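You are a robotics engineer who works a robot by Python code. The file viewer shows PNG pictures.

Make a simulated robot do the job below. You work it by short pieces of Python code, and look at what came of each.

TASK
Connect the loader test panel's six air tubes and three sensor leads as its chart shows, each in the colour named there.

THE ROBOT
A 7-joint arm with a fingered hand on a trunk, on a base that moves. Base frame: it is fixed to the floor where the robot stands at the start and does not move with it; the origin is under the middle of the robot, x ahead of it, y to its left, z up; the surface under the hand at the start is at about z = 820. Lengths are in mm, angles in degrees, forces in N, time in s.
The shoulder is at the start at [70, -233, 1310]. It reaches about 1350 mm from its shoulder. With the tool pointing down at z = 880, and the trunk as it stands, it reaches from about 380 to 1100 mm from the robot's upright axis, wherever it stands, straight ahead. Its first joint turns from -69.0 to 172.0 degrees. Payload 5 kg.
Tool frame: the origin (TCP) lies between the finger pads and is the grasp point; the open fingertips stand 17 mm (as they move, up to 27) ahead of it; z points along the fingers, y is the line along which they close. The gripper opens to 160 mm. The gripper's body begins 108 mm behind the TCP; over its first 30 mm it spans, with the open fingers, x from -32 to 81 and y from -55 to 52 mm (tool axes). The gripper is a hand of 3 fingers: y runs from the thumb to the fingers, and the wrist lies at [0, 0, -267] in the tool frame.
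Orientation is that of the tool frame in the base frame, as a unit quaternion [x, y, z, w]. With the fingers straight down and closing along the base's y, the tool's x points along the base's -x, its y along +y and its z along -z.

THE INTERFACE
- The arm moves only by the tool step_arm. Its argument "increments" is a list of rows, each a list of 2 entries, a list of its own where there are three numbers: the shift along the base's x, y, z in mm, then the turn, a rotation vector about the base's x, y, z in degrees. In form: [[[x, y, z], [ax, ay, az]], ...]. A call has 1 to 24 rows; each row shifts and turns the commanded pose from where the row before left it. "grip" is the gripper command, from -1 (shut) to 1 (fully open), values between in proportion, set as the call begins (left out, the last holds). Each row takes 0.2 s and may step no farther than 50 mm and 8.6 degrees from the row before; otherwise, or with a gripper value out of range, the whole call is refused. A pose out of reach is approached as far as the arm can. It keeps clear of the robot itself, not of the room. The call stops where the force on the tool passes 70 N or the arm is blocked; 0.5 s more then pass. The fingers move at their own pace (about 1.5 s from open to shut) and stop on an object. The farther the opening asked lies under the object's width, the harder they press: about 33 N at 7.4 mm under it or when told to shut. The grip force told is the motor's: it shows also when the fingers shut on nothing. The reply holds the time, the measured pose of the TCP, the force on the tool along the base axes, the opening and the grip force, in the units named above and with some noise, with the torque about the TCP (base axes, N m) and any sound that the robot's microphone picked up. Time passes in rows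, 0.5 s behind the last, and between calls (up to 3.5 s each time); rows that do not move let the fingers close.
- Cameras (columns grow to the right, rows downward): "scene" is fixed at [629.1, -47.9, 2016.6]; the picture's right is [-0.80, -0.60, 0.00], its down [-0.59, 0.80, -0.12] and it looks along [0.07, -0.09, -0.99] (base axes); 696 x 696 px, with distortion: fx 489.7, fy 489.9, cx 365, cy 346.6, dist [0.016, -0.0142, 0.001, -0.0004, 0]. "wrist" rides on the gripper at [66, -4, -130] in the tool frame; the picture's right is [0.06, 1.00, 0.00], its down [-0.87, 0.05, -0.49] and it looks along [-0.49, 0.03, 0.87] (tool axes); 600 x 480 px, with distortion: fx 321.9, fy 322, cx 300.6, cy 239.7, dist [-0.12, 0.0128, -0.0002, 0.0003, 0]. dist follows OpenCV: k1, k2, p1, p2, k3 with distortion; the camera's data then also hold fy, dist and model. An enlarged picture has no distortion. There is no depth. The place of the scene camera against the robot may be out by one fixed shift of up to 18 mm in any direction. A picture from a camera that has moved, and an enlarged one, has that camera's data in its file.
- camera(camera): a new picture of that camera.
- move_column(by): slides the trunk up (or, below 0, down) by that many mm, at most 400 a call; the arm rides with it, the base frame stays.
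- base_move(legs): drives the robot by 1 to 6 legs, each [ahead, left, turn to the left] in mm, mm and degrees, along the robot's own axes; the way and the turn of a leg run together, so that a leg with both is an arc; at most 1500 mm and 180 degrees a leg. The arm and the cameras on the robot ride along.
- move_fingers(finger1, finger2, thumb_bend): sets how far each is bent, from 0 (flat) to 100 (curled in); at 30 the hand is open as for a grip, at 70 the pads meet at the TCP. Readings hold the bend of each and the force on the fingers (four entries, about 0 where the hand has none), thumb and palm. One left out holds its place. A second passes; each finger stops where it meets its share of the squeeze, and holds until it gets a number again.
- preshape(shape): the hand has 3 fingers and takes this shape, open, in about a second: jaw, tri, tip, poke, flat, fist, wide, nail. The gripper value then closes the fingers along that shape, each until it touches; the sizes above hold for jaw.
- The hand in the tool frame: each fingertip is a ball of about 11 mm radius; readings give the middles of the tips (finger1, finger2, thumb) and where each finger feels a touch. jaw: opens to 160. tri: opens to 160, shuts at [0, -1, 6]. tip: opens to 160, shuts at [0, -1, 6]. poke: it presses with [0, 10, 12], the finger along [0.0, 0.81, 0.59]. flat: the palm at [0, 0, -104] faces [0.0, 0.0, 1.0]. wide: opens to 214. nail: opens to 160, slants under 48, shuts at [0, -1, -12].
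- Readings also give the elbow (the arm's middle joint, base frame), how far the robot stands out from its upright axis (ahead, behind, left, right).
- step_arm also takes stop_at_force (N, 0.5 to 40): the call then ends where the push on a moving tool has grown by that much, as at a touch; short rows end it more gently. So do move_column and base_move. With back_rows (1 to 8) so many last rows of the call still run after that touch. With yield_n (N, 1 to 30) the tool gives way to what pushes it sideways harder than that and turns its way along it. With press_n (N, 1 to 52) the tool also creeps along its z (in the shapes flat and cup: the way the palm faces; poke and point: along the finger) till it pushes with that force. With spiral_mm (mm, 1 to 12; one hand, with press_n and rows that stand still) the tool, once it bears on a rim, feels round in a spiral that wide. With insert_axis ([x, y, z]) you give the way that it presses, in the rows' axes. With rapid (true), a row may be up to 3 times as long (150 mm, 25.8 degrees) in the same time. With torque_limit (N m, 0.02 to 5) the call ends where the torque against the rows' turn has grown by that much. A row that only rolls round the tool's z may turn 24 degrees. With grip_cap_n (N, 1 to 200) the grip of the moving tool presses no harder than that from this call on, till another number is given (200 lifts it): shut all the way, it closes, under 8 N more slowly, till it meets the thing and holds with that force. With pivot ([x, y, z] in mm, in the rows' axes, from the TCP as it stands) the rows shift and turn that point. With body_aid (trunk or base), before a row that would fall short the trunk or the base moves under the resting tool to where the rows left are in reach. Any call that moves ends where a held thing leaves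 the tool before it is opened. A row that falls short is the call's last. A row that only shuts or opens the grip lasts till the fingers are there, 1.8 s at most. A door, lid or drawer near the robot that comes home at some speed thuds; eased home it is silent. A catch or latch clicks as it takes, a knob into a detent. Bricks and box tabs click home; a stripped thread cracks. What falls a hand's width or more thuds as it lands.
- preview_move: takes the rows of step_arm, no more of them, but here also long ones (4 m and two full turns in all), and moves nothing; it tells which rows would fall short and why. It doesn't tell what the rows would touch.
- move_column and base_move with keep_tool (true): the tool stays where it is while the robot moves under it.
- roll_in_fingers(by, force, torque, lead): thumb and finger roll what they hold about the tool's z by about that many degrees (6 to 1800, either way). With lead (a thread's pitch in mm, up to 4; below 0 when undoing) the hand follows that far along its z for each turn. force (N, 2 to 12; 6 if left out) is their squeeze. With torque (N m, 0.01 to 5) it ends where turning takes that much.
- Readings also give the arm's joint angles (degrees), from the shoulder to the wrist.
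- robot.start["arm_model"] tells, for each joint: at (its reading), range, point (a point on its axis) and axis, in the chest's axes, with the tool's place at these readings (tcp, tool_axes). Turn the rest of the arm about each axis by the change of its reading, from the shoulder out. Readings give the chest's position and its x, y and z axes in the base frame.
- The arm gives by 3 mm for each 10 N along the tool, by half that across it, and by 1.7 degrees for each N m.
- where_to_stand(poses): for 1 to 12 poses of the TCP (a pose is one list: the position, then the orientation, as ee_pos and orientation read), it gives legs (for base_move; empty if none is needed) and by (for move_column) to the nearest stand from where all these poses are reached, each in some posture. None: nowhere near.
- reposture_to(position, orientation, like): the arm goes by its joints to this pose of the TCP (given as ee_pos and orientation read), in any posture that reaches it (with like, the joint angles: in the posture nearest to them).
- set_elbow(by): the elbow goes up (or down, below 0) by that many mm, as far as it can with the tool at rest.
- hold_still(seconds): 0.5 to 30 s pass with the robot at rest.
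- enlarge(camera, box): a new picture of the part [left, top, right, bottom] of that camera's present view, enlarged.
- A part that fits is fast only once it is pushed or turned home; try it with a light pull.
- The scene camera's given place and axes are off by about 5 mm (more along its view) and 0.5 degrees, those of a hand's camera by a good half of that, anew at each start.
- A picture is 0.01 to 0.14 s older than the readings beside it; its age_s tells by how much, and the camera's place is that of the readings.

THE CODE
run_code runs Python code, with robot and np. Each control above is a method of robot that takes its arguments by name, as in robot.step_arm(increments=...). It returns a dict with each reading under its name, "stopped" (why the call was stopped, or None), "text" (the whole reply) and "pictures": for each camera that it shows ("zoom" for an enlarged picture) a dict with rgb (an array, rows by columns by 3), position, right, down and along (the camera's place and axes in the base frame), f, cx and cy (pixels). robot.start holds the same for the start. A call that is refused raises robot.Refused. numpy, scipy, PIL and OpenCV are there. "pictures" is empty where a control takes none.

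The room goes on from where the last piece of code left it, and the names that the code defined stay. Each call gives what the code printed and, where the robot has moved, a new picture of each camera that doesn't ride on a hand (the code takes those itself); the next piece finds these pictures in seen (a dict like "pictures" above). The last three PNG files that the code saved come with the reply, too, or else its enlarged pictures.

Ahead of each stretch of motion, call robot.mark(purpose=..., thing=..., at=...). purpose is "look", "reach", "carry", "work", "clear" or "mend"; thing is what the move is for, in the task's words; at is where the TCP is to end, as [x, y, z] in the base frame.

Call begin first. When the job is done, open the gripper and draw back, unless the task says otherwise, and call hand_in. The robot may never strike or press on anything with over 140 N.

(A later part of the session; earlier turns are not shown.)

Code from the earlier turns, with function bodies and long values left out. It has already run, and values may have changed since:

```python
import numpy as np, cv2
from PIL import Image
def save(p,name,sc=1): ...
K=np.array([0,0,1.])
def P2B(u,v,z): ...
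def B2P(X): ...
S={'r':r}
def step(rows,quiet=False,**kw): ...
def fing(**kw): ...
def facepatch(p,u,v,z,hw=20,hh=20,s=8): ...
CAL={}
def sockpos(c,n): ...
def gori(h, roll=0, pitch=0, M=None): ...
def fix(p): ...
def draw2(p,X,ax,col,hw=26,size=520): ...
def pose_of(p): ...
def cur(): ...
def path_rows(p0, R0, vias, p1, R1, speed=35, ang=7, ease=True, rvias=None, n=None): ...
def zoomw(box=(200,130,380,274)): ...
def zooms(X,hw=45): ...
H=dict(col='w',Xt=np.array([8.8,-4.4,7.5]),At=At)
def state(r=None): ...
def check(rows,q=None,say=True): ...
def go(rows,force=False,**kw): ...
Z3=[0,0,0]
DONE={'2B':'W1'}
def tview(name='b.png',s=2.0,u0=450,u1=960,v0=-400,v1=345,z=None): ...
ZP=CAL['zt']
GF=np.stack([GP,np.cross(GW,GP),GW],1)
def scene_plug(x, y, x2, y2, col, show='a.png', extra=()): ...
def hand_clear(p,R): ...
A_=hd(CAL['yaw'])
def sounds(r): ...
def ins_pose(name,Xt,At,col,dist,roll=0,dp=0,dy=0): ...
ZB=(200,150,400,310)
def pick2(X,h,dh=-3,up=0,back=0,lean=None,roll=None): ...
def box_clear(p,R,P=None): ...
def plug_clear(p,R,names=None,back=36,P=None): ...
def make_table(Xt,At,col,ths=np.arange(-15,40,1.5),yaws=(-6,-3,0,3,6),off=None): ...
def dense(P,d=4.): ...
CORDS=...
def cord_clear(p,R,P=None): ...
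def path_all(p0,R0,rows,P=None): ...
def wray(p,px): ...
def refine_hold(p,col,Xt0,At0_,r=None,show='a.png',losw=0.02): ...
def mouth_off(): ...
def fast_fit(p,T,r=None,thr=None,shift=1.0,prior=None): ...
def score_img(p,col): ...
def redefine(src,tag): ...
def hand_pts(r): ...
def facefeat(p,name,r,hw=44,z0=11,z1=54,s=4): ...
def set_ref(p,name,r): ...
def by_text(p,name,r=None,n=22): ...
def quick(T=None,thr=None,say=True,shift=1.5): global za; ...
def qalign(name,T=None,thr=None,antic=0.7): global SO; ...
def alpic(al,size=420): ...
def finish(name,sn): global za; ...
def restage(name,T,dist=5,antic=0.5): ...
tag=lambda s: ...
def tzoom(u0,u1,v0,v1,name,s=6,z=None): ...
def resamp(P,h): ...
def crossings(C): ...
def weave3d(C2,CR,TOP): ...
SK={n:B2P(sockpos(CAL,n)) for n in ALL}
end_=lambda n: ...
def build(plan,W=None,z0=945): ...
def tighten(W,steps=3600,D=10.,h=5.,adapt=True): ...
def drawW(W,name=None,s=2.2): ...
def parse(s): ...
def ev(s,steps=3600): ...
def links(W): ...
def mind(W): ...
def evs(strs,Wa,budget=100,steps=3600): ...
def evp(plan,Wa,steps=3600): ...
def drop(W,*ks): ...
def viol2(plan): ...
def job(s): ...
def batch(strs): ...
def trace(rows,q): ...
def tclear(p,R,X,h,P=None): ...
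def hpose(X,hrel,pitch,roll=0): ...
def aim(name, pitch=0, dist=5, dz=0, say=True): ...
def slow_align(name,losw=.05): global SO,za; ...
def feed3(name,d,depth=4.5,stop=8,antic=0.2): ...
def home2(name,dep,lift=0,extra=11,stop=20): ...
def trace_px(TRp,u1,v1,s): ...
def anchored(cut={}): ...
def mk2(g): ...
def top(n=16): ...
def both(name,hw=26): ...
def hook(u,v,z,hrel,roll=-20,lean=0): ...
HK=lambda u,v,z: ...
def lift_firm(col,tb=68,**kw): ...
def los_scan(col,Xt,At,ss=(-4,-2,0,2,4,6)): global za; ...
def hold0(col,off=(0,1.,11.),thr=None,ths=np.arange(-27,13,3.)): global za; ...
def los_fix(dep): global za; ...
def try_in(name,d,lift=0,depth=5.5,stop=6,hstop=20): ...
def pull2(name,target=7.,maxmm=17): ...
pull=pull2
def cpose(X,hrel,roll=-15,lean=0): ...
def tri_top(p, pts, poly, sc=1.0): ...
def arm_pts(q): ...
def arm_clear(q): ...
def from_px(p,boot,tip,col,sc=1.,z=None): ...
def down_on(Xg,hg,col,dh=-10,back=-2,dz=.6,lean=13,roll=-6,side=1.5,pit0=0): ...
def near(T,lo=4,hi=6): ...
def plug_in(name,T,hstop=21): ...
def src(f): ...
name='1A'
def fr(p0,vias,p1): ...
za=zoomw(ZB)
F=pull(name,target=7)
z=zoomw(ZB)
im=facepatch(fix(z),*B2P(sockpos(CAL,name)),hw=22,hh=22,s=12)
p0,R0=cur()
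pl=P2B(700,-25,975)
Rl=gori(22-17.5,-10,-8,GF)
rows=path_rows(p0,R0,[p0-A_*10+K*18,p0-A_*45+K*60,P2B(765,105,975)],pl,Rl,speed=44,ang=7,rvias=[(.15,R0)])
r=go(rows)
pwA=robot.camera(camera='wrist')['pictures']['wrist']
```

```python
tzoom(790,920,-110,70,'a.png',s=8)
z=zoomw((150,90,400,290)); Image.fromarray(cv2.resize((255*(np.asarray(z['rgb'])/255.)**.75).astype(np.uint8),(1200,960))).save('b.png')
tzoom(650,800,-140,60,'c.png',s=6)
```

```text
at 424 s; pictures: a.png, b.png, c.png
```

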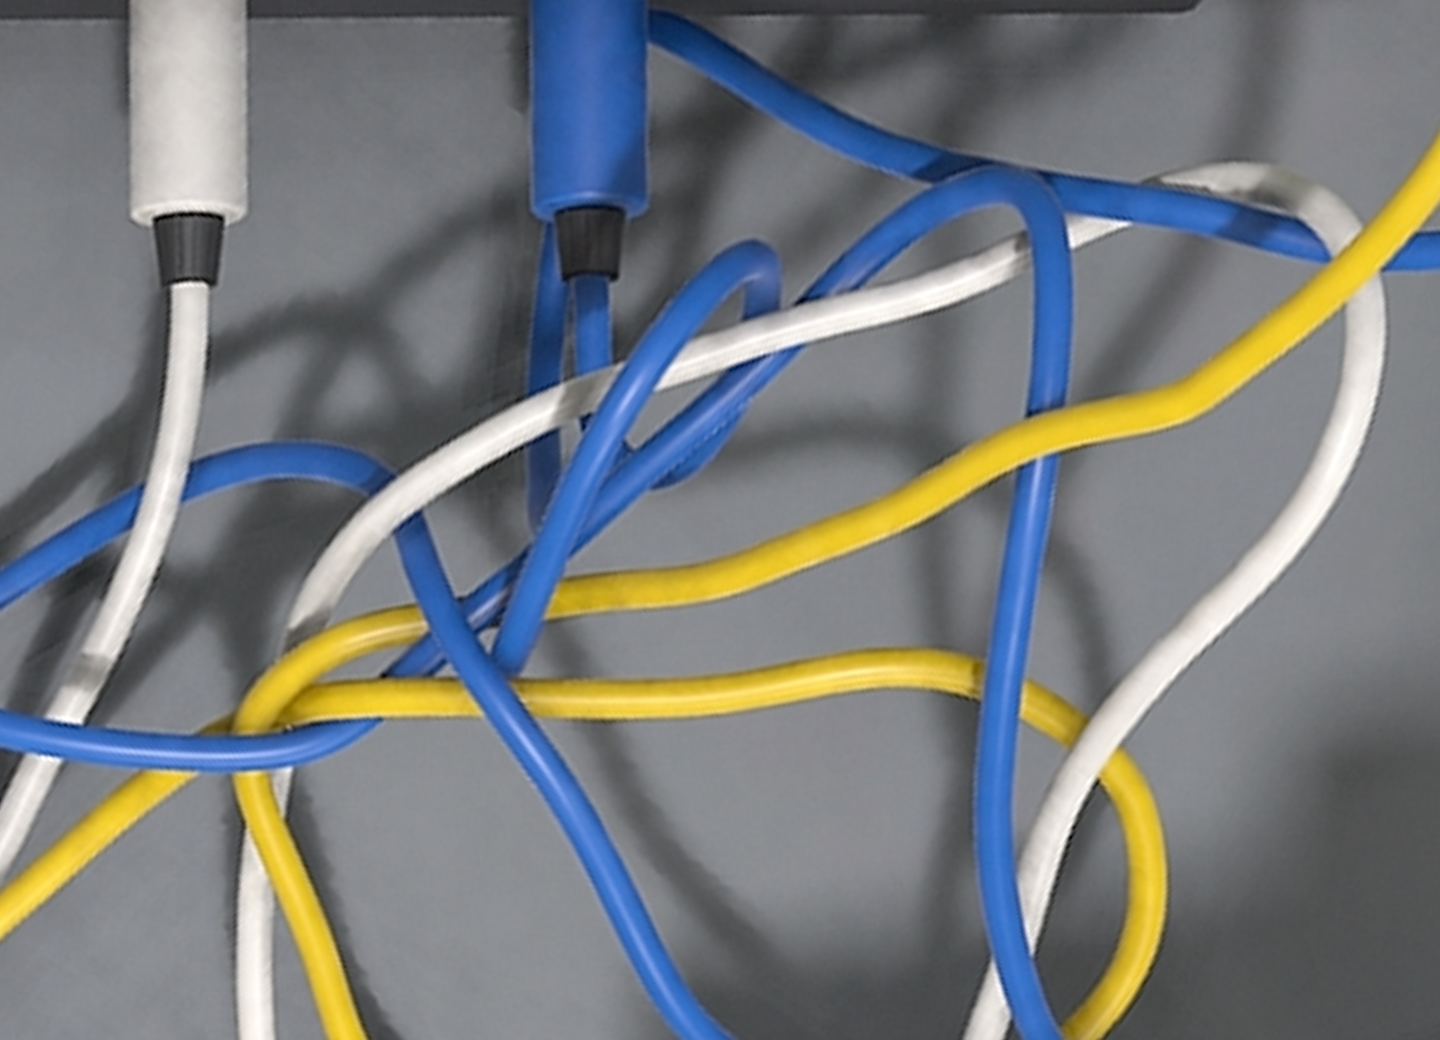

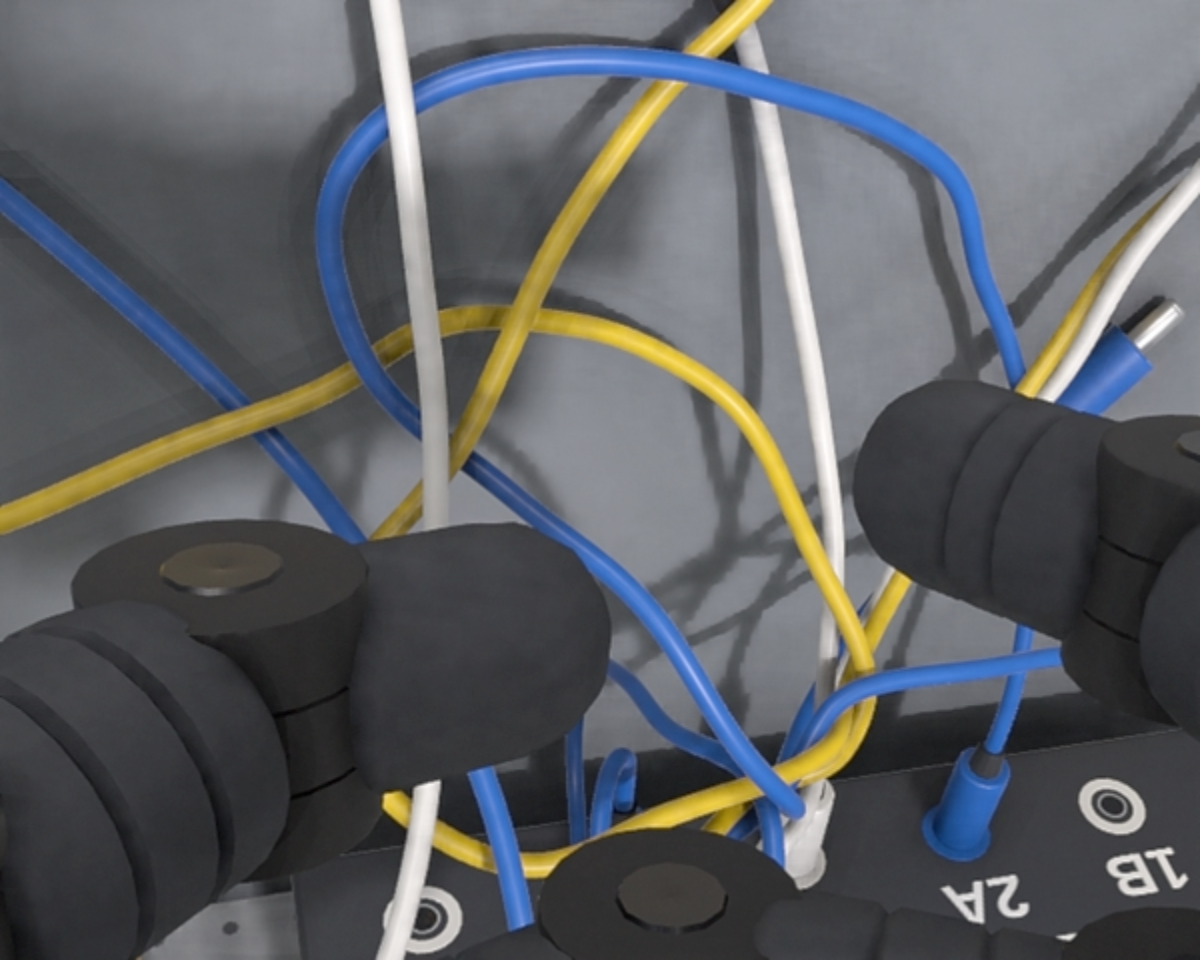

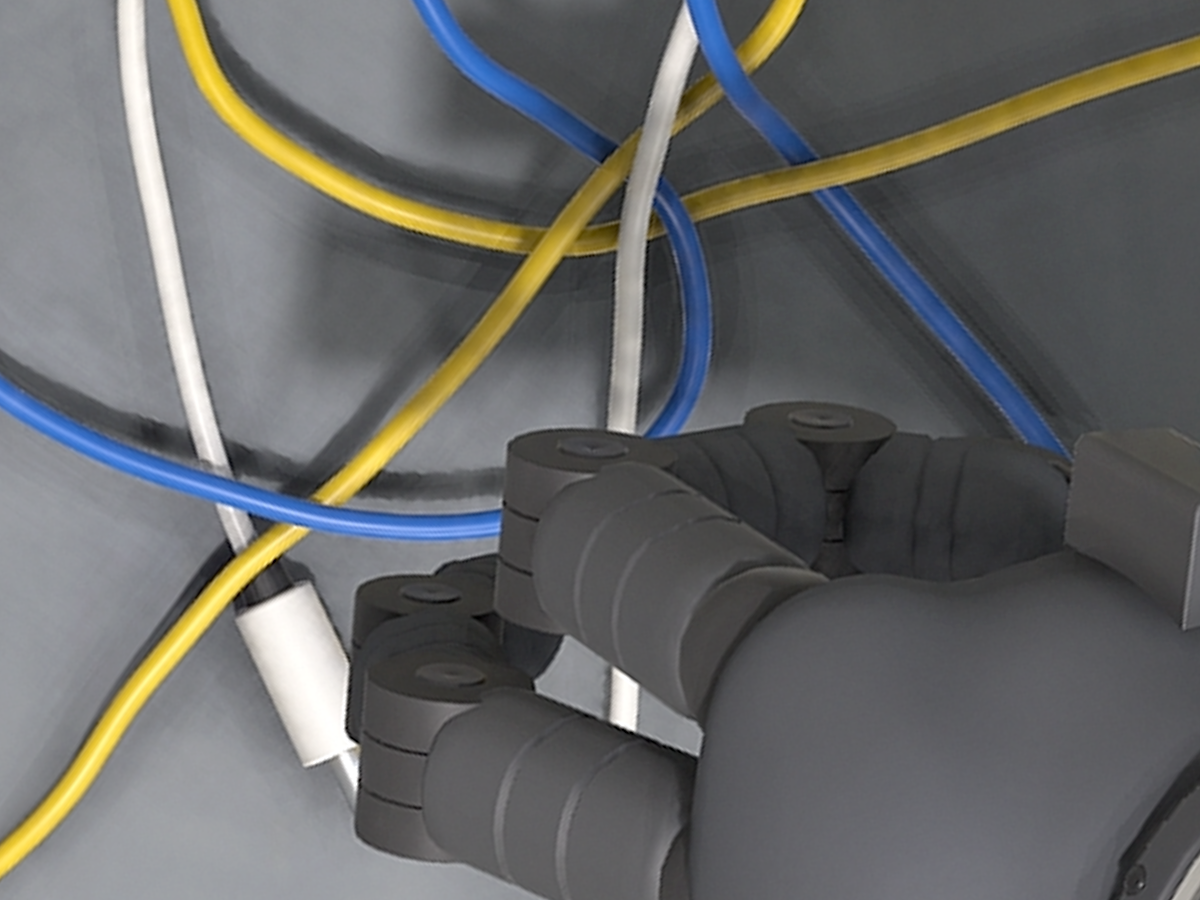

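```python
def a8(pts): return [(920-y/8,70-x/8) for x,y in pts]
def t2(pts): return [(960-y/2,345-x/2) for x,y in pts]
zW=zoomw((150,90,400,290)); sc=2.0
print('Y2'); Y2p=a8([(0,925),(230,725),(320,697),(600,705),(900,665),(1000,683),(1100,750),(1150,870),(1130,970),(1070,1040)])
tri_top(zW,[(400,808),(460,850),(530,865),(620,838),(720,805),(810,765),(850,730)],Y2p,sc)
print('B2b'); B2p=a8([(1000,185),(1045,220),(1050,330),(1030,500),(1000,750),(995,870),(1035,1030)])+t2([(830,370),(920,465)])
tri_top(zW,[(482,780),(503,850),(518,920),(350,525),(260,430),(100,265)],B2p,sc)
print('W3b'); W3p=a8([(1250,175),(1330,210),(1368,300),(1340,450),(1200,630),(1080,775),(1030,900),(990,1030)])+t2([(780,400),(778,470),(775,680)])
tri_top(zW,[(398,950),(416,860),(428,790),(435,520),(428,340),(400,110),(385,10)],W3p,sc)
print('GS'); GSp=t2([(928,70),(920,105),(900,140)])+a8([(1380,240),(1185,402),(1040,440),(900,510),(700,585),(560,597),(400,625),(300,665),(250,730),(260,830),(345,1030)])+t2([(650,360),(700,390),(750,400)])
tri_top(pwA,[(229,415),(234,385),(240,362)],GSp,1.)
tri_top(zW,[(866,690),(850,620),(800,520),(750,420),(600,335)],GSp,sc)
print('UP'); UPp=t2([(1142,70),(1130,103),(1060,115),(960,138),(900,143)])+a8([(1300,240),(1060,195),(900,155),(760,75),(660,25)])
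tri_top(pwA,[(170,371),(182,358),(194,346)],UPp,1.)
print('B1'); B1p=a8([(0,590),(150,495),(290,455),(390,490),(440,610),(540,770),(630,920),(710,1035)])+t2([(725,340),(770,365),(800,400)])
tri_top(zW,[(795,805),(740,750),(680,650),(600,565),(480,470)],B1p,sc)
print('B2a'); B2ap=t2([(300,150),(330,200),(400,228),(500,248)])+a8([(0,725),(200,750),(320,748),(380,715)])
tri_top(zW,[(1050,657),(950,672),(870,685),(825,720)],B2ap,sc)
XB2b,hB2b=from_px(pwA,(70,66),(3,11),'b'); print(B2P(XB2b),hB2b+17.5)
XW3a,hW3a=from_px(pwA,(301,88),(280,27),'w'); print(B2P(XW3a),hW3a+17.5)
```

```text
Y2
(400, 808) [786.  -53.4 928.2] 0.2 z 908.0 930.0
(460, 850) [816.1 -42.3 917.6] 0.1 z 916.0 945.0
(530, 865) [818.8 -30.2 921.3] 0.2 z 920.0 922.0
(620, 838) [817.7 -12.9 919.1] 0.1 z 919.0 920.0
(720, 805) [815.8   7.1 916.4] 0.2 z 916.0 917.0
(810, 765) [817.6  28.  908.9] 0.1 z 908.0 909.0
(850, 730) [818.6  39.5 901. ] 0.2 z 900.0 902.0
B2b
(482, 780) [776.8 -41.  931.7] 0.1 z 917.0 935.0
(503, 850) [799.2 -37.1 930.2] 0.1 z 928.0 953.0
(518, 920) [759.  -42.6 968.1] 0.0 z 938.0 970.0
(350, 525) [801.7 -52.7 846.3] 0.0 z 835.0 868.0
(260, 430) [768.6 -67.2 855.3] 0.1 z 852.0 858.0
(100, 265) [753.7 -90.3 826.2] 0.1 z 823.0 829.0
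W3b
(398, 950) [816.2 -55.8 935.9] 0.2 z 935.0 937.0
(416, 860) [809.9 -50.7 922.5] 0.1 z 922.0 923.0
(428, 790) [802.1 -47.2 913.5] 0.1 z 912.0 915.0
(435, 520) [769.1 -40.5 881.4] 0.1 z 880.0 883.0
(428, 340) [744.7 -38.7 864.4] 0.1 z 861.0 867.0
(400, 110) [712.6 -40.2 850. ] 0.0 z 846.0 853.0
(385, 10) [700.8 -41.  842.7] 0.2 z 839.0 847.0
GS
(229, 415) [ 856.3  -70.3 1019.3] 0.2 z 1019.0 1020.0
(234, 385) [ 847.5  -63.1 1000.5] 0.2 z 1000.0 1001.0
(240, 362) [842.5 -55.9 985.7] 0.2 z 985.0 986.0
(866, 690) [753.2  14.  942.2] 0.1 z 892.0 944.0
(850, 620) [801.9  41.  886.1] 0.1 z 882.0 923.0
(800, 520) [788.   32.6 870.6] 0.0 z 866.0 891.0
(750, 420) [774.9  24.7 854.9] 2.2 z 842.0 858.0
(600, 335) [763.2  -3.2 841.1] 0.0 z 838.0 843.0
UP
(170, 371) [ 858.9 -110.7  976.5] 0.3 z 976.0 977.0
(182, 358) [ 858.5 -100.6  967.8] 0.2 z 967.0 968.0
(194, 346) [859.5 -90.3 959.1] 0.1 z 959.0 959.0
B1
(795, 805) [845.4  32.9 899.3] 0.2 z 898.0 900.0
(740, 750) [809.1  12.1 909.2] 0.0 z 880.0 920.0
(680, 650) [820.8  11.1 872.6] 0.1 z 842.0 885.0
(600, 565) [780.2 -11.7 885. ] 0.2 z 876.0 887.0
(480, 470) [775.3 -29.7 862.8] 0.1 z 861.0 865.0
B2a
(1050, 657) [824.5  94.5 884.1] 0.2 z 883.0 885.0
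(950, 672) [817.   65.3 890.7] 0.1 z 890.0 892.0
(870, 685) [814.5  45.6 893.3] 0.2 z 892.0 894.0
(825, 720) [815.3  33.6 900.1] 0.3 z 899.0 901.0
[ 668.92 -158.71  826.63] -141.87383778064506
[687.5    8.92 826.63] -154.36184289138924
at 424 s; pictures: 1079_zoom.png
```

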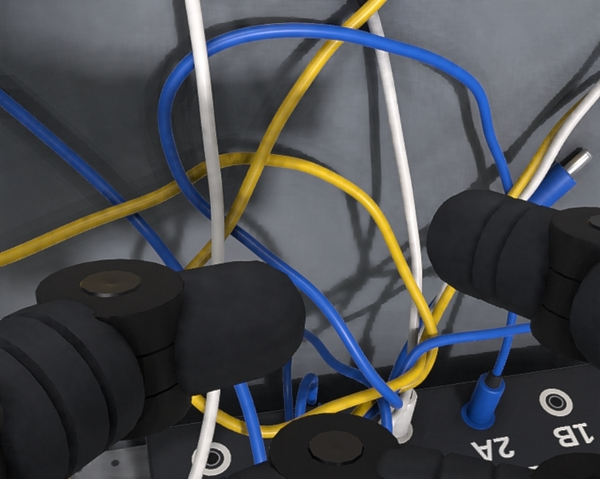

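```python
def pp_(L): return dense([P2B(*x) for x in L],3.)
CORDS={'LS':CORDS['LS'],
 'UP':pp_([(876,-164,1024),(860,-150,1005),(859,-110,976),(859.5,-90,959),(863,-68,941),(871,-52,925),(879,-34,905),(892,-19,885),(905,-6,865)]),
 'GS':pp_([(876,-76,1024),(856,-70,1019),(847,-63,1000),(842,-56,986),(838,-51,970),(837,-37,955),(827,-4,925),(825,25,915),(815,45,905),(802,41,886),(775,24,850),(763,-3,841),(762,-45,850),(770,-70,858),(795,-150,860),(830,-220,865),(876,-244,873)]),
 'W3':pp_([(842,30,900),(852,4,915),(859,-24,925),(868,-52,925),(870,-61,945),(859,-70,955),(838,-71,950),(816,-56,936),(802,-47,913),(769,-40,881),(745,-39,864),(712,-40,850)]),
 'B2':pp_([(876,195,873),(848,175,876),(825,95,884),(815,45,893),(815,33,900),(835,5,905),(860,-20,915),(871,-38,930),(844,-40,945),(818,-36,940),(795,-37,925),(778,-48,900),(769,-67,855),(750,-92,826)]),
 'Y2':pp_([(818,40,901),(818,28,909),(816,7,916),(818,-13,919),(819,-30,921),(812,-48,916),(795,-58,905),(775,-45,880),(745,-15,855)]),
 'X2':pp_([(876,-196,873),(850,-197,868),(820,-205,862),(795,-230,866),(770,-290,860)]),
 '2B':pp_([(876,50,873),(849,54,867),(818,68,865),(784,90,860)])}
HXt=np.array([9.,-5.5,8.5]); HAt=np.array([-.60,.38,.70]); HAt/=np.linalg.norm(HAt)
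Pc=hand_pts({'fingertips':[[15,5,0],[0,0,0],[0,-19,0]]})
CC={'UP':(40,100,230),'GS':(240,200,0),'W3':(255,255,255),'B2':(90,160,255),'Y2':(255,150,0),'X2':(240,200,0),'2B':(255,255,255),'LS':(240,200,0)}
def views(p,R,P=None,s=1.6,c=(850,-60,930),hw=140):
    Q=B2P(p+R.apply(Pc if P is None else P)); out=[]
    for a,sa,b in ((1,-1,0),(1,-1,2),(0,1,2)):
        im=np.full((int(2*hw*s),int(2*hw*s),3),90,np.uint8); px=lambda X:(int((sa*(X[a]-c[a])+hw)*s),int((c[b]-X[b]+hw)*s))
        for X in Q: cv2.circle(im,px(X),1,(20,20,20),-1)
        for k,C in CORDS.items(): cv2.polylines(im,[np.array([px(X) for X in B2P(C)],np.int32)],False,CC.get(k,(0,255,0)),2)
        for n in SK:
            s_=SK[n]; cv2.line(im,px(s_),px(s_-np.array([30 if n in DONE else 2,0,0])),(0,200,0) if n in DONE else (255,0,0),8)
        out.append(im)
    return np.hstack(out)
ims=[]; q0=np.array(S['r']['joint angles'])
for roll in (0,30,55):
    pb,Rb=ins_pose('3B',HXt,HAt,'w',-12,roll,0,0); print(roll,B2P(pb).round(),B2P(pb+Rb.apply([0,0,-267])).round(),box_clear(pb,Rb,Pc),plug_clear(pb,Rb,P=Pc),hand_clear(pb,Rb)['tab'])
    rows=path_rows(*cur(),[P2B(760,-110,930)],pb,Rb); check(rows); ims.append(views(pb,Rb))
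Image.fromarray(np.vstack(ims)).save('a.png')
```

```text
0 [899. -48. 887.] [ 712.  -78. 1074.] (7.7, 'f1d') {'3A': (14.5, 'f1d')} 43.7
sim: rows 10 margin 23 clear 116 ok True end [  28.  105. -116.  100.   20.  -37.  102.] elbow [ 626. -118. 1585.]
30 [899. -54. 884.] [ 712. -175. 1032.] (7.5, 'f1d') {} 27.5
sim: rows 10 margin 3 clear 59 ok True end [  35.   95. -144.   88.   63.  -32.  115.] elbow [ 641.  -93. 1499.]
55 [899. -58. 879.] [ 713. -230.  963.] (7.4, 'f1d') {} 5.0
sim: rows 12 margin 3 clear 9 ok False end [  23.   85. -144.   78.   81.  -41.  135.] elbow [ 644.  -52. 1416.]
at 424 s; pictures: a.png
```

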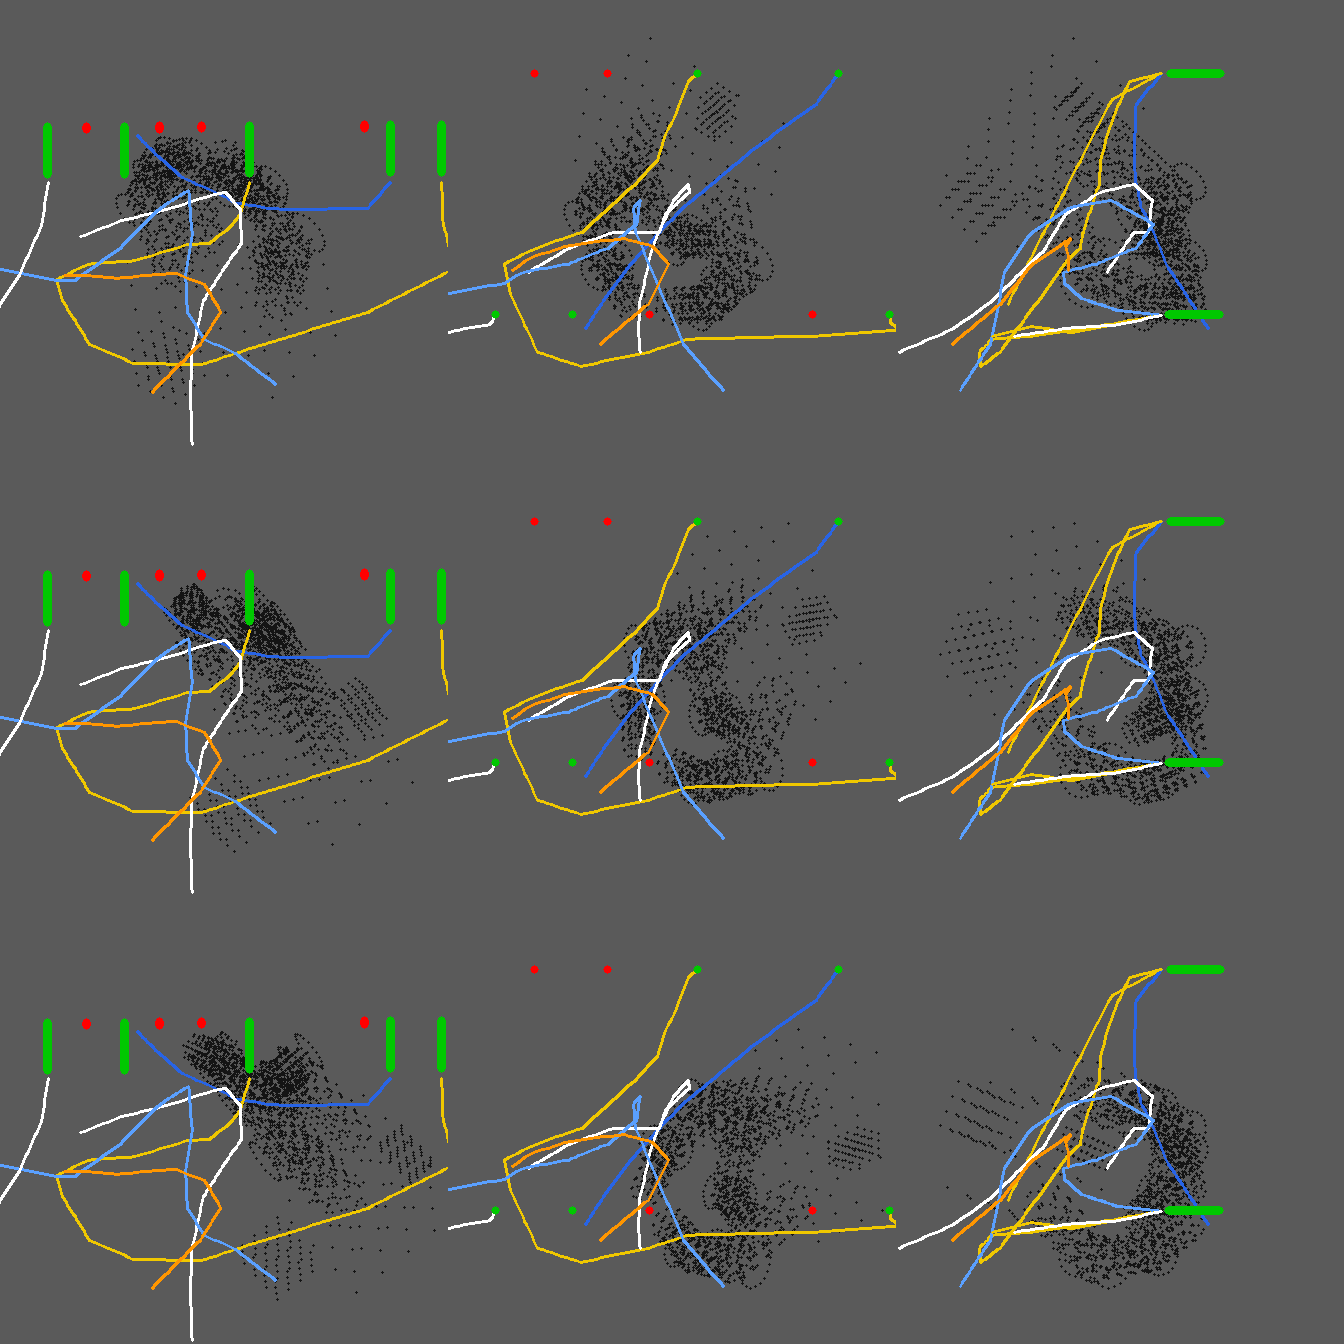

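```python
Xa,ha=scene_plug(774,678,783,772,'w',show='a.png')
p0,R0=cur(); ph,Rh=pick2(Xa,ha,dh=-8,up=26,back=-2,lean=13,roll=-6); print(B2P(ph))
Rm=gori(100-17.5,-10,-3,GF)
vias=[P2B(650,-25,965),P2B(603,-36,925)]
rows=path_rows(p0,R0,vias,ph,Rh,speed=45,ang=8.3,rvias=[(.36,Rm),(.9,Rh)])
ok,q=check(rows); trace(rows,None); path_all(p0,R0,rows); print(arm_clear(q))
pg,Rg=pick2(Xa,ha,dh=-8,up=.6,back=-2,lean=13,roll=-6); print(cord_clear(pg,Rg),tclear(pg,Rg,XW3a,hW3a))
```

```text
plug [599.85 -44.2  826.63] heading rel 185.2
[600.02 -39.27 863.78]
sim: rows 21 margin 18 clear 67 ok True end [-48. 103. -43.  87. -16.  58. -78.] elbow [ 655.   42. 1540.]
     [  14.  119. -111.  120.   31.  -13.   60.] 24 185 [ 584. -113. 1724.]
     [  12.  117. -115.  116.   40.    1.   40.] 28 147 [ 593. -108. 1708.]
     [   9.  115. -115.  110.   43.   14.   22.] 32 132 [ 604.  -95. 1691.]
     [   5.  113. -110.  106.   41.   27.    4.] 34 141 [ 614.  -75. 1677.]
     [  -2.  110. -102.  100.   35.   41.  -13.] 37 130 [ 628.  -52. 1646.]
     [-13. 107. -86.  95.  20.  53. -36.] 40 87 [ 641.  -19. 1615.]
     [-35. 105. -59.  90.  -5.  59. -67.] 31 67 [ 651.   30. 1575.]
     [-48. 103. -43.  87. -16.  58. -78.] 18 67 [ 655.   42. 1540.]
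0 [695. -24. 976.] box (99, None) wall 260 tab 140 {} {}
1 [688. -24. 975.] box (99, None) wall 250 tab 139 {} {}
2 [682. -24. 974.] box (99, None) wall 242 tab 138 {} {}
3 [675. -23. 973.] box (99, None) wall 236 tab 137 {} {}
4 [669. -23. 971.] box (99, None) wall 232 tab 135 {} {}
5 [663. -24. 969.] box (99, None) wall 232 tab 134 {} {}
6 [657. -24. 967.] box (99, None) wall 225 tab 132 {} {}
7 [651. -25. 965.] box (99, None) wall 221 tab 129 {} {}
8 [646. -26. 963.] box (99, None) wall 219 tab 127 {} {}
9 [640. -27. 960.] box (99, None) wall 220 tab 124 {} {}
10 [631. -29. 955.] box (99, None) wall 222 tab 119 {} {}
11 [622. -31. 949.] box (99, None) wall 223 tab 113 {} {}
12 [614. -33. 943.] box (99, None) wall 228 tab 106 {} {}
13 [607. -35. 935.] box (99, None) wall 235 tab 98 {} {}
14 [604. -36. 928.] box (99, None) wall 246 tab 90 {} {}
15 [602. -36. 920.] box (99, None) wall 260 tab 81 {} {}
16 [601. -37. 912.] box (99, None) wall 276 tab 72 {} {}
17 [601. -37. 903.] box (99, None) wall 292 tab 62 {} {}
18 [600. -38. 893.] box (99, None) wall 296 tab 52 {} {}
19 [600. -38. 881.] box (99, None) wall 300 tab 40 {} {'B2': (24, 'cam')}
20 [600. -39. 864.] box (99, None) wall 299 tab 23 {} {'W3': (18, 'cam'), 'B2': (17, 'cam'), 'Y2': (24, 'cam')}
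{}
{'GS': (20, 'cam'), 'W3': (3, 'cam'), 'B2': (13, 'cam'), 'Y2': (6, 'cam')} (12.6, 'thm')
at 424 s; pictures: a.png
```

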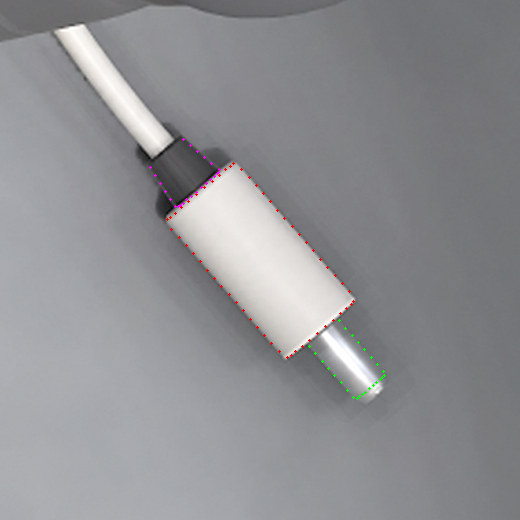

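```python
ph,Rh=pick2(Xa,ha,dh=-7,up=26,back=-2,lean=13,roll=-6)
rows=path_rows(p0,R0,vias,ph,Rh,speed=45,ang=8.3,rvias=[(.36,Rm),(.9,Rh)])
robot.mark(purpose='reach',thing='white tube plug for 3B',at=ph.tolist())
r=go(rows); r=fing(thumb_bend=61)
Xg,hg,pg_=fitg(Xa,ha,'w',scene=False,loww=.02)
save(robot.camera(camera='wrist')['pictures']['wrist'],'c.png')
```

```text
sim: rows 21 margin 17 clear 68 ok True end [-49. 103. -42.  87. -17.  58. -79.] elbow [ 655.   46. 1540.]
t 429.4 P [602.04 -39.49 865.1 ] F(uvz) [ 1.04 -0.3  -0.1 ] M [0.02, 0.01, 0.03] open 33.5 gf 0.1 J [-34.4, 100.4, -50.0, 87.0, -29.0, 55.9, -87.2] stop: None
t 430.2 bend [65.0, 100.0, 63.0] tips [[14.5, 20.7, 7.4], [-14.9, -25.5, -52.4], [-0.2, -19.8, -1.8]] ff [0.0, 0.0, 0.0, 0.0, 0.0, 0.0] gf 0.1 F(uvz) [-1.03 -1.37 -0.5 ] stop None
plug [599.5 -43.6 826.8] heading rel 185.0 pitch 0.6 cost -0.6
at 430 s; pictures: scene, a.png, c.png
```

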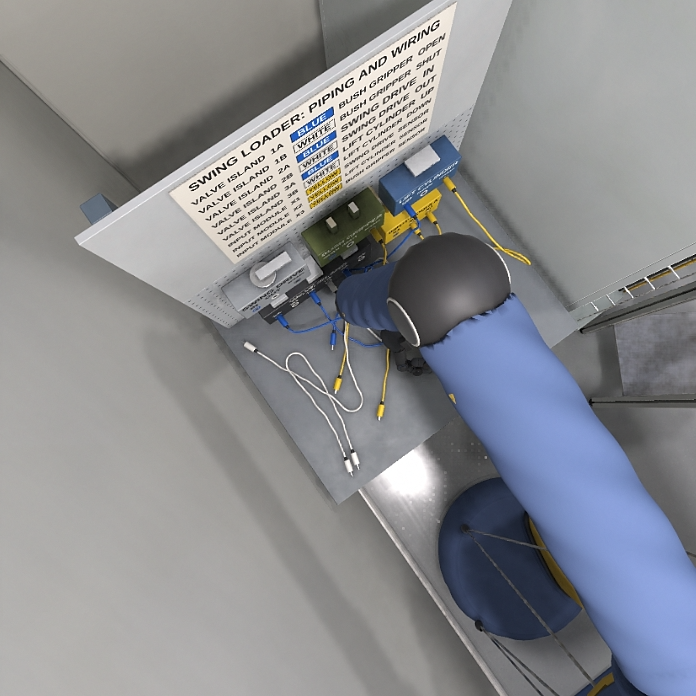

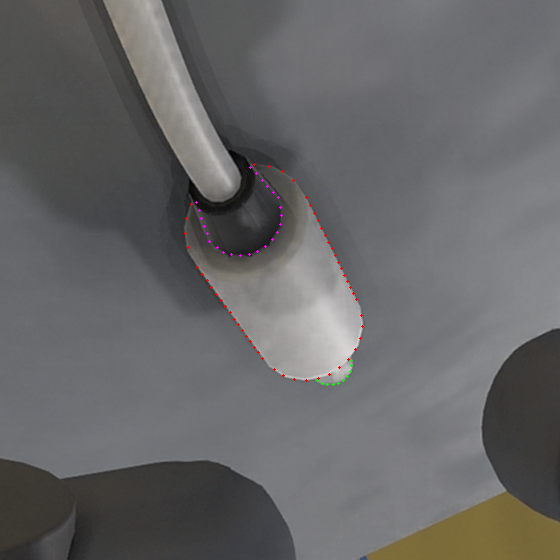

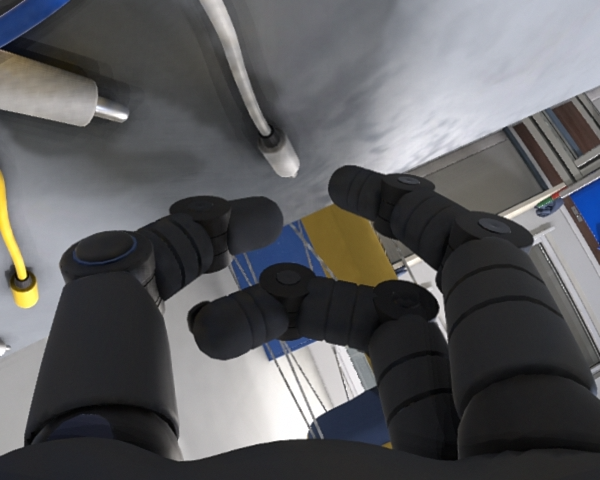

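```python
e=down_on(np.r_[Xg[:2],ZP],hg,'w',dh=-7,back=-1.5,dz=-.3,lean=13,roll=-6,side=1.0)
```

```text
sim: rows 3 margin 29 clear 66 ok True end [-37.  97. -44.  84. -34.  55. -90.] elbow [ 658.   -6. 1505.]
t 431.3 P [601.06 -39.38 838.6 ] F(uvz) [-1.04  0.3   6.  ] M [0.18, -0.17, 0.07] open 28.5 gf 3.5 J [-37.5, 96.8, -44.3, 83.8, -33.9, 55.4, -90.3] stop: None
vs plan along,left,z [-0.8  0.3  0.3] ff [0.0, 0.0, 0.1, 0.0, 6.2, 0.0] [None, None, array([620.,  -3., 819.])]
plug [600.  -45.3 826.1] heading rel 184.9 pitch -1.1 cost -0.42
plug in tool [8.97 0.02 9.36] to go (fwd,left,up) [ 0.4  1.4 -0.3] Fz 6.0
at 431 s; pictures: scene, a.png
```

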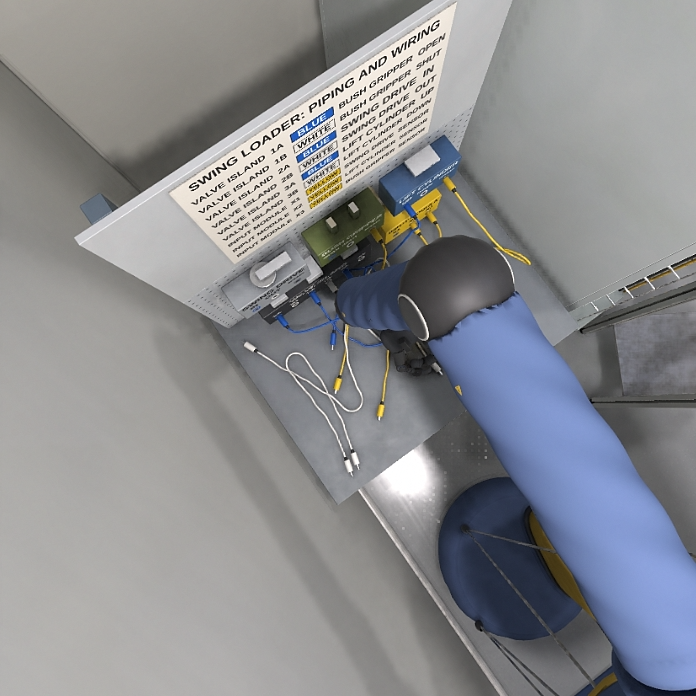

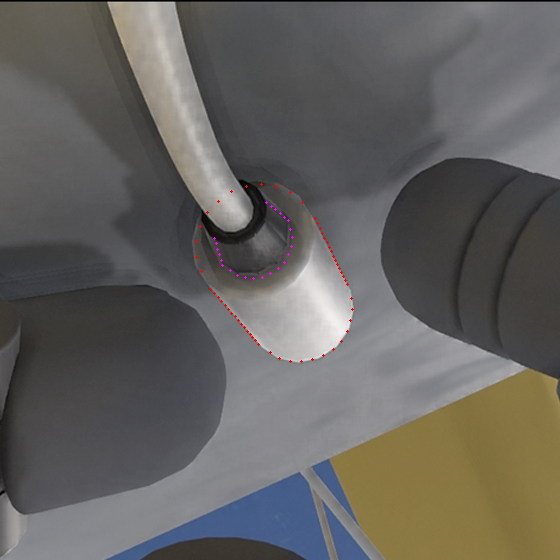

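```python
name='3B'; col='w'
r=fing(finger1=78)
ft=np.array(r['fingertips']); print('tip distance',np.linalg.norm(ft[0]-ft[2]).round(1))
if r['finger forces'][0]>8:
    robot.mark(purpose='carry',thing='white tube plug for 3B',at=(sockpos(CAL,name)-A_*25).tolist())
    r=step([[(K*4).tolist(),Z3],[(K*6).tolist(),Z3]],quiet=True); print('lifted ff',r['finger forces'],r['fingertips'])
    hold0(col,off=(1,1.5,11))
    zs=fix(zooms(H['X'],14)); Image.fromarray(draw2(zs,H['X'],H['ax'],col,hw=34,size=560)).save('c.png')
```

```text
t 432.6 bend [73.0, 100.0, 61.0] tips [[14.9, 6.1, 0.9], [-14.9, -25.5, -52.4], [0.7, -19.9, -5.2]] ff [15.5, 0.0, 0.1, 0.1, 4.7, 0.0] gf 10.6 F(uvz) [-2.08 -3.7  12.6 ] stop None
tip distance 30.2
lifted ff [18.0, 0.0, 0.1, 0.1, 18.1, 0.0] [[14.9, 7.5, 2.4], [-14.9, -25.5, -52.4], [0.0, -15.5, -4.4]]
first guess [ 7.76 -2.94  9.62] [-15.   0.] -0.17
hold [ 7.49 -3.15 10.93] [-0.59  0.36  0.72] cost -0.204 x [-0.2 -0.3  1.3  0.8  3. ] | behind 8.9 off axis 8.0 R [14.  17.9] yaw,pitch [-10.6   2.8]
los costs [-0.27 -0.26 -0.25 -0.24 -0.23 -0.23] -> -4.0
hold [ 9.24 -3.51  7.41] [-0.59  0.38  0.71] behind 5.1 off axis 6.9 yaw,pitch [-11.3   3.5]
at 434 s; pictures: scene, a.png, c.png
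```

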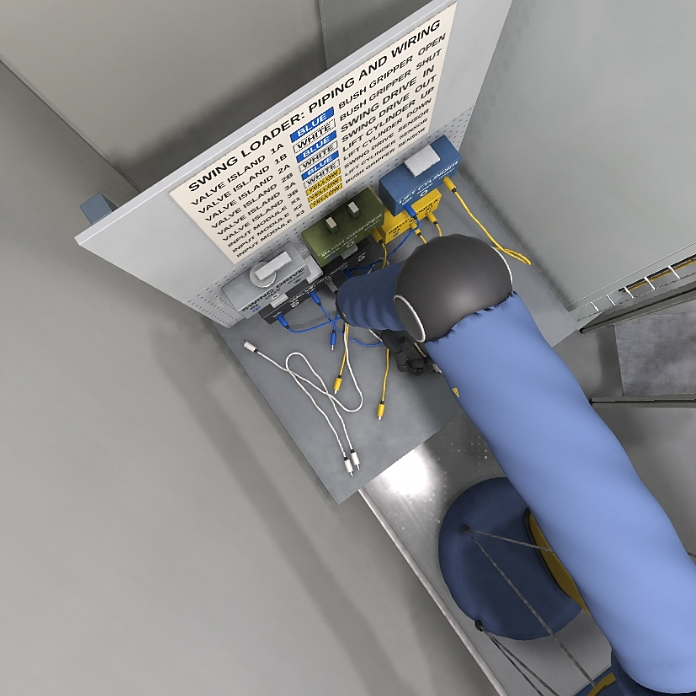

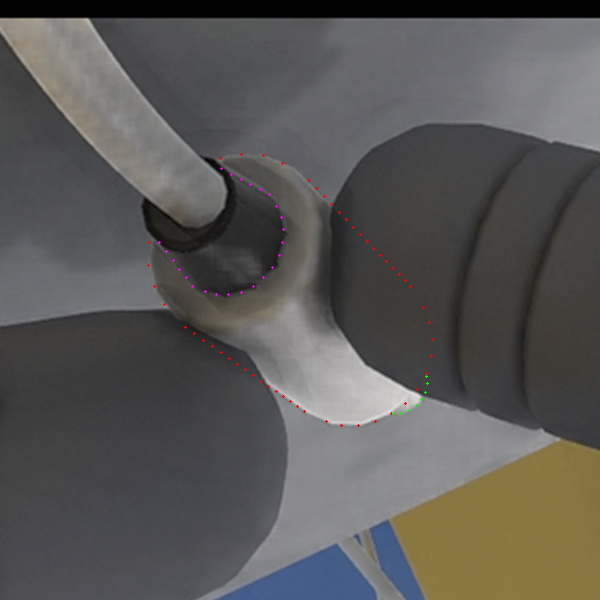

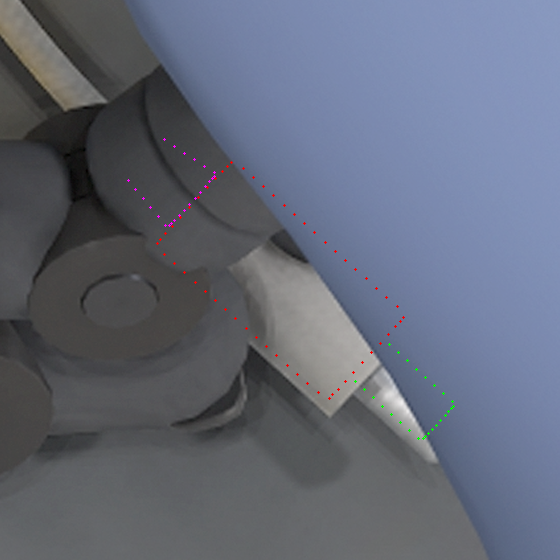

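```python
def los_shift(s_):
    global za
    za=zoomw(ZB); t,R=pose_of(za); l=t+R.apply(H['Xt'])-fix(za)['position']; l/=np.linalg.norm(l)
    return refine_hold(za,H['col'],H['Xt']+R.inv().apply(l)*s_,H['At'],show=None,losw=3)
los_shift(1.8)
TB=make_table(H['Xt'],H['At'],col,ths=np.arange(-15,40,1.5)); P=hand_pts(S['r'])
p0,R0=cur()
W=[((602,-46,872),184,0,-6),((618,-45,922),140,-8,-10),((660,-58,945),90,-15,-12),((715,-88,940),42,-8,3),((785,-102,908),6,0,20)]
Wp=[hpose(P2B(*x),h,p,rl) for x,h,p,rl in W]
p1,R1=hpose(P2B(835,-102,882),0,0,26)
vias=[w[0] for w in Wp]; f_=fr(p0,vias,p1)
rows=path_rows(p0,R0,vias,p1,R1,speed=34,ang=8.2,rvias=[(f_[i],Wp[i][1]) for i in range(5)])
ok,q=check(rows); trace(rows,None); path_all(p0,R0,rows,P)
pb,Rb=ins_pose(name,H['Xt'],H['At'],col,8,27,0,0)
rows2=path_rows(p1,R1,[hpose(P2B(866,-92,870),0,0,27)[0]],pb,Rb,speed=12); check(rows+rows2); path_all(p1,R1,rows2,P)
pe,Re=ins_pose(name,H['Xt'],H['At'],col,-12,27,0,0)
print(robot.preview_move(increments=path_rows(p0,R0,vias+[p1,pb],pe,Re,rvias=[(f_[i]*.8,Wp[i][1]) for i in range(5)],n=24))['text'][:300])
```

```text
hold [ 8.59 -3.47  9.04] [-0.6   0.38  0.71] cost -0.261 x [ 0.  -0.  -0.  -0.1  0.2] | behind 6.6 off axis 7.7 R [13.6 17.9] yaw,pitch [-11.2   3.8]
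sim: rows 27 margin 3 clear 44 ok True end [  26.   95. -144.   95.   72.  -36.  108.] elbow [ 643.  -87. 1497.]
     [-30. 101. -58.  89. -20.  56. -79.] 36 70 [ 654.    7. 1550.]
     [ -7. 107. -89.  95.  13.  52. -46.] 40 87 [ 640.  -32. 1613.]
     [   7.  110. -109.   99.   33.   41.  -22.] 37 130 [ 624.  -77. 1643.]
     [  14.  113. -118.  105.   39.   28.   -4.] 29 120 [ 609. -107. 1667.]
     [  18.  116. -122.  110.   40.   13.   12.] 25 110 [ 594. -131. 1688.]
     [  27.  115. -131.  109.   45.    7.   33.] 16 78 [ 588. -161. 1672.]
     [  34.  116. -137.  109.   47.   -0.   53.] 10 62 [ 581. -188. 1660.]
     [  33.  108. -144.  106.   62.  -14.   74.] 3 45 [ 610. -156. 1604.]
     [  27.   99. -144.  102.   72.  -32.   96.] 3 52 [ 637. -104. 1531.]
     [  26.   95. -144.   95.   72.  -36.  108.] 3 55 [ 643.  -87. 1497.]
0 [601. -43. 866.] box (99, None) wall 294 tab 26 {} {'W3': (25, 'cam'), 'B2': (17, 'cam')}
1 [602. -44. 889.] box (99, None) wall 288 tab 50 {} {}
2 [604. -44. 899.] box (99, None) wall 278 tab 61 {} {}
3 [606. -44. 909.] box (99, None) wall 260 tab 72 {} {}
4 [609. -43. 919.] box (99, None) wall 244 tab 81 {} {}
5 [613. -43. 928.] box (99, None) wall 230 tab 90 {} {}
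6 [617. -43. 935.] box (99, None) wall 218 tab 97 {} {}
7 [622. -43. 940.] box (99, None) wall 210 tab 102 {} {}
8 [629. -44. 945.] box (99, None) wall 204 tab 108 {} {}
9 [636. -46. 950.] box (99, None) wall 200 tab 112 {} {}
10 [644. -49. 954.] box (99, None) wall 195 tab 116 {} {}
11 [652. -51. 956.] box (99, None) wall 193 tab 119 {} {}
12 [660. -54. 957.] box (99, None) wall 194 tab 120 {} {}
13 [669. -58. 957.] box (99, None) wall 192 tab 120 {} {}
14 [678. -64. 957.] box (99, None) wall 187 tab 120 {} {}
15 [686. -70. 956.] box (99, None) wall 179 tab 120 {} {}
16 [695. -76. 955.] box (99, None) wall 173 tab 119 {} {}
17 [704. -82. 954.] box (99, None) wall 169 tab 117 {} {}
18 [713. -87. 953.] box (99, None) wall 169 tab 114 {} {}
19 [723. -92. 951.] box (99, None) wall 165 tab 110 {} {}
20 [737. -97. 947.] box (99, None) wall 157 tab 103 {} {}
21 [ 750. -102.  940.] box (99, None) wall 152 tab 94 {} {}
22 [ 763. -105.  932.] box (99, None) wall 152 tab 83 {} {}
23 [ 776. -108.  924.] box (99, None) wall 154 tab 73 {} {}
24 [ 794. -110.  914.] box (99, None) wall 159 tab 61 {} {}
25 [ 823. -111.  898.] box (84.2, 'thtip') wall 161 tab 44 {} {'GS': (7, 'thd'), 'W3': (21, 'f1d')}
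26 [ 835. -111.  892.] box (72.6, 'thtip') wall 163 tab 37 {} {'GS': (3, 'thmid'), 'W3': (21, 'f1d')}
sim: rows 36 margin 3 clear 44 ok True end [  30.   97. -138.   93.   61.  -33.  111.] elbow [ 641.  -95. 1512.]
0 [ 841. -109.  889.] box (67.1, 'thtip') wall 164 tab 34 {} {'GS': (3, 'thmid'), 'W3': (20, 'f1mid')}
1 [ 850. -106.  884.] box (58.2, 'thtip') wall 167 tab 29 {} {'GS': (1, 'thmid'), 'W3': (16, 'f1m')}
2 [ 859. -103.  881.] box (48.4, 'f1d') wall 170 tab 26 {} {'UP': (17, 'f1m'), 'GS': (1, 'thmid'), 'W3': (8, 'f1m')}
3 [869. -99. 879.] box (38.0, 'f1d') wall 173 tab 24 {} {'UP': (9, 'f1m'), 'GS': (1, 'thm'), 'W3': (2, 'f1m')}
4 [875. -90. 880.] box (30.9, 'f1d') wall 182 tab 24 {} {'UP': (2, 'f1m'), 'GS': (2, 'thm'), 'W3': (3, 'f1p'), 'B2': (22, 'f1m')}
5 [877. -80. 880.] box (28.4, 'f1d') wall 192 tab 25 {} {'UP': (2, 'f1mid'), 'GS': (4, 'thm'), 'W3': (1, 'f1p'), 'B2': (12, 'f1m')}
6 [878. -70. 881.] box (27.6, 'f1d') wall 202 tab 26 {} {'UP': (1, 'f1d'), 'GS': (7, 'f1m'), 'W3': (2, 'f1mid'), 'B2': (2, 'f1m')}
7 [878. -59. 882.] box (27.8, 'f1d') wall 213 tab 27 {} {'UP': (1, 'f1tip'), 'GS': (2, 'f1m'), 'W3': (1, 'f1p'), 'B2': (0, 'f1mid'), 'Y2': (23, 'f1m')}
8 [878. -55. 883.] box (28.2, 'f1d') wall 217 tab 27 {} {'UP': (1, 'f1tip'), 'GS': (3, 'f1p'), 'W3': (1, 'f1mid'), 'B2': (1, 'f1mid'), 'Y2': (22, 'f1m')}
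every row is in reach
fingertips at the last pose, as now bent (base frame): [[840.0, -304.0, 888.0], [789.0, -354.0, 897.0], [828.0, -327.0, 875.0]]
at 434 s; pictures: scene, 1104_zoom.png
```

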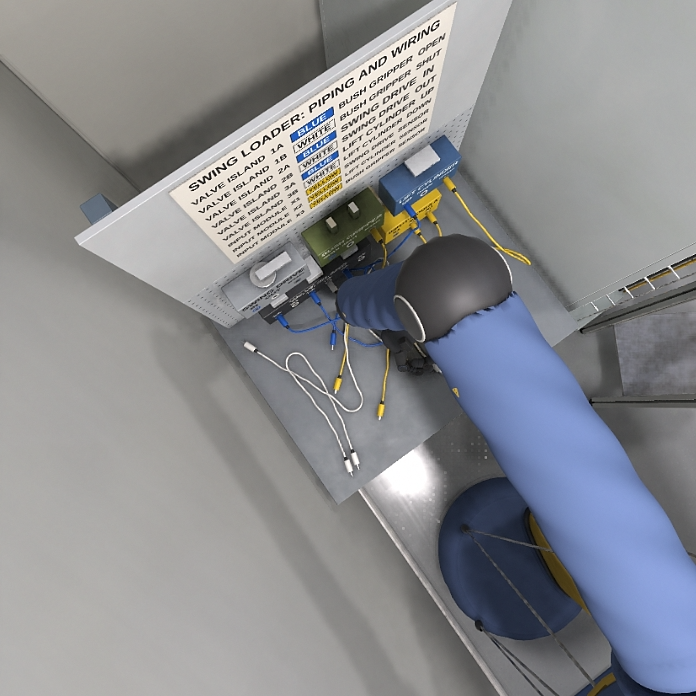

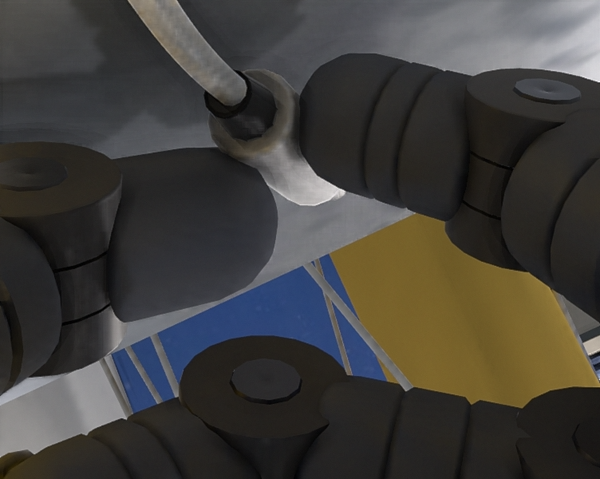

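```python
Wp=[hpose(P2B(*x),h,p,rl) for x,h,p,rl in W[:4]]
p1,R1=hpose(P2B(780,-100,915),6,-2,14)
vias=[w[0] for w in Wp]; f_=fr(p0,vias,p1)
rows=path_rows(p0,R0,vias,p1,R1,speed=36,ang=8.4,rvias=[(f_[i],Wp[i][1]) for i in range(4)])
robot.mark(purpose='carry',thing='white tube plug to 3B',at=pb.tolist())
r=go(rows); state()
quick(TB,near(TB)); pwB=robot.camera(camera='wrist')['pictures']['wrist']; save(pwB,'a.png'); tzoom(620,930,-230,100,'b.png',s=4)
```

```text
sim: rows 25 margin 3 clear 59 ok True end [  41.  110. -144.  108.   53.  -27.   88.] elbow [ 601. -180. 1600.]
t 440.2 P [ 782.96 -104.5   928.1 ] F(uvz) [-0.35 -0.22  0.5 ] M [0.0, 0.04, 0.03] open 13.3 gf 15.0 J [9.3, 101.5, -125.7, 106.7, 65.9, -33.3, 94.0] stop: None
J [9.3, 101.5, -125.7, 106.7, 65.9, -33.3, 94.0] elbow [ 631.  -77. 1570.] cl 79 P [ 782.96 -104.5   928.1 ] base [-137.3, 61.5, 63.1] ff [14.8, 0.0, 0.1, 0.0, 15.3, 0.0] stop None []
quick: Xt [ 8.57 -3.8   8.85] th [ 4.5 -0. ] cost -0.28 yaw,pitch [3.5 1.7]
at 440 s; pictures: scene, a.png, b.png
```

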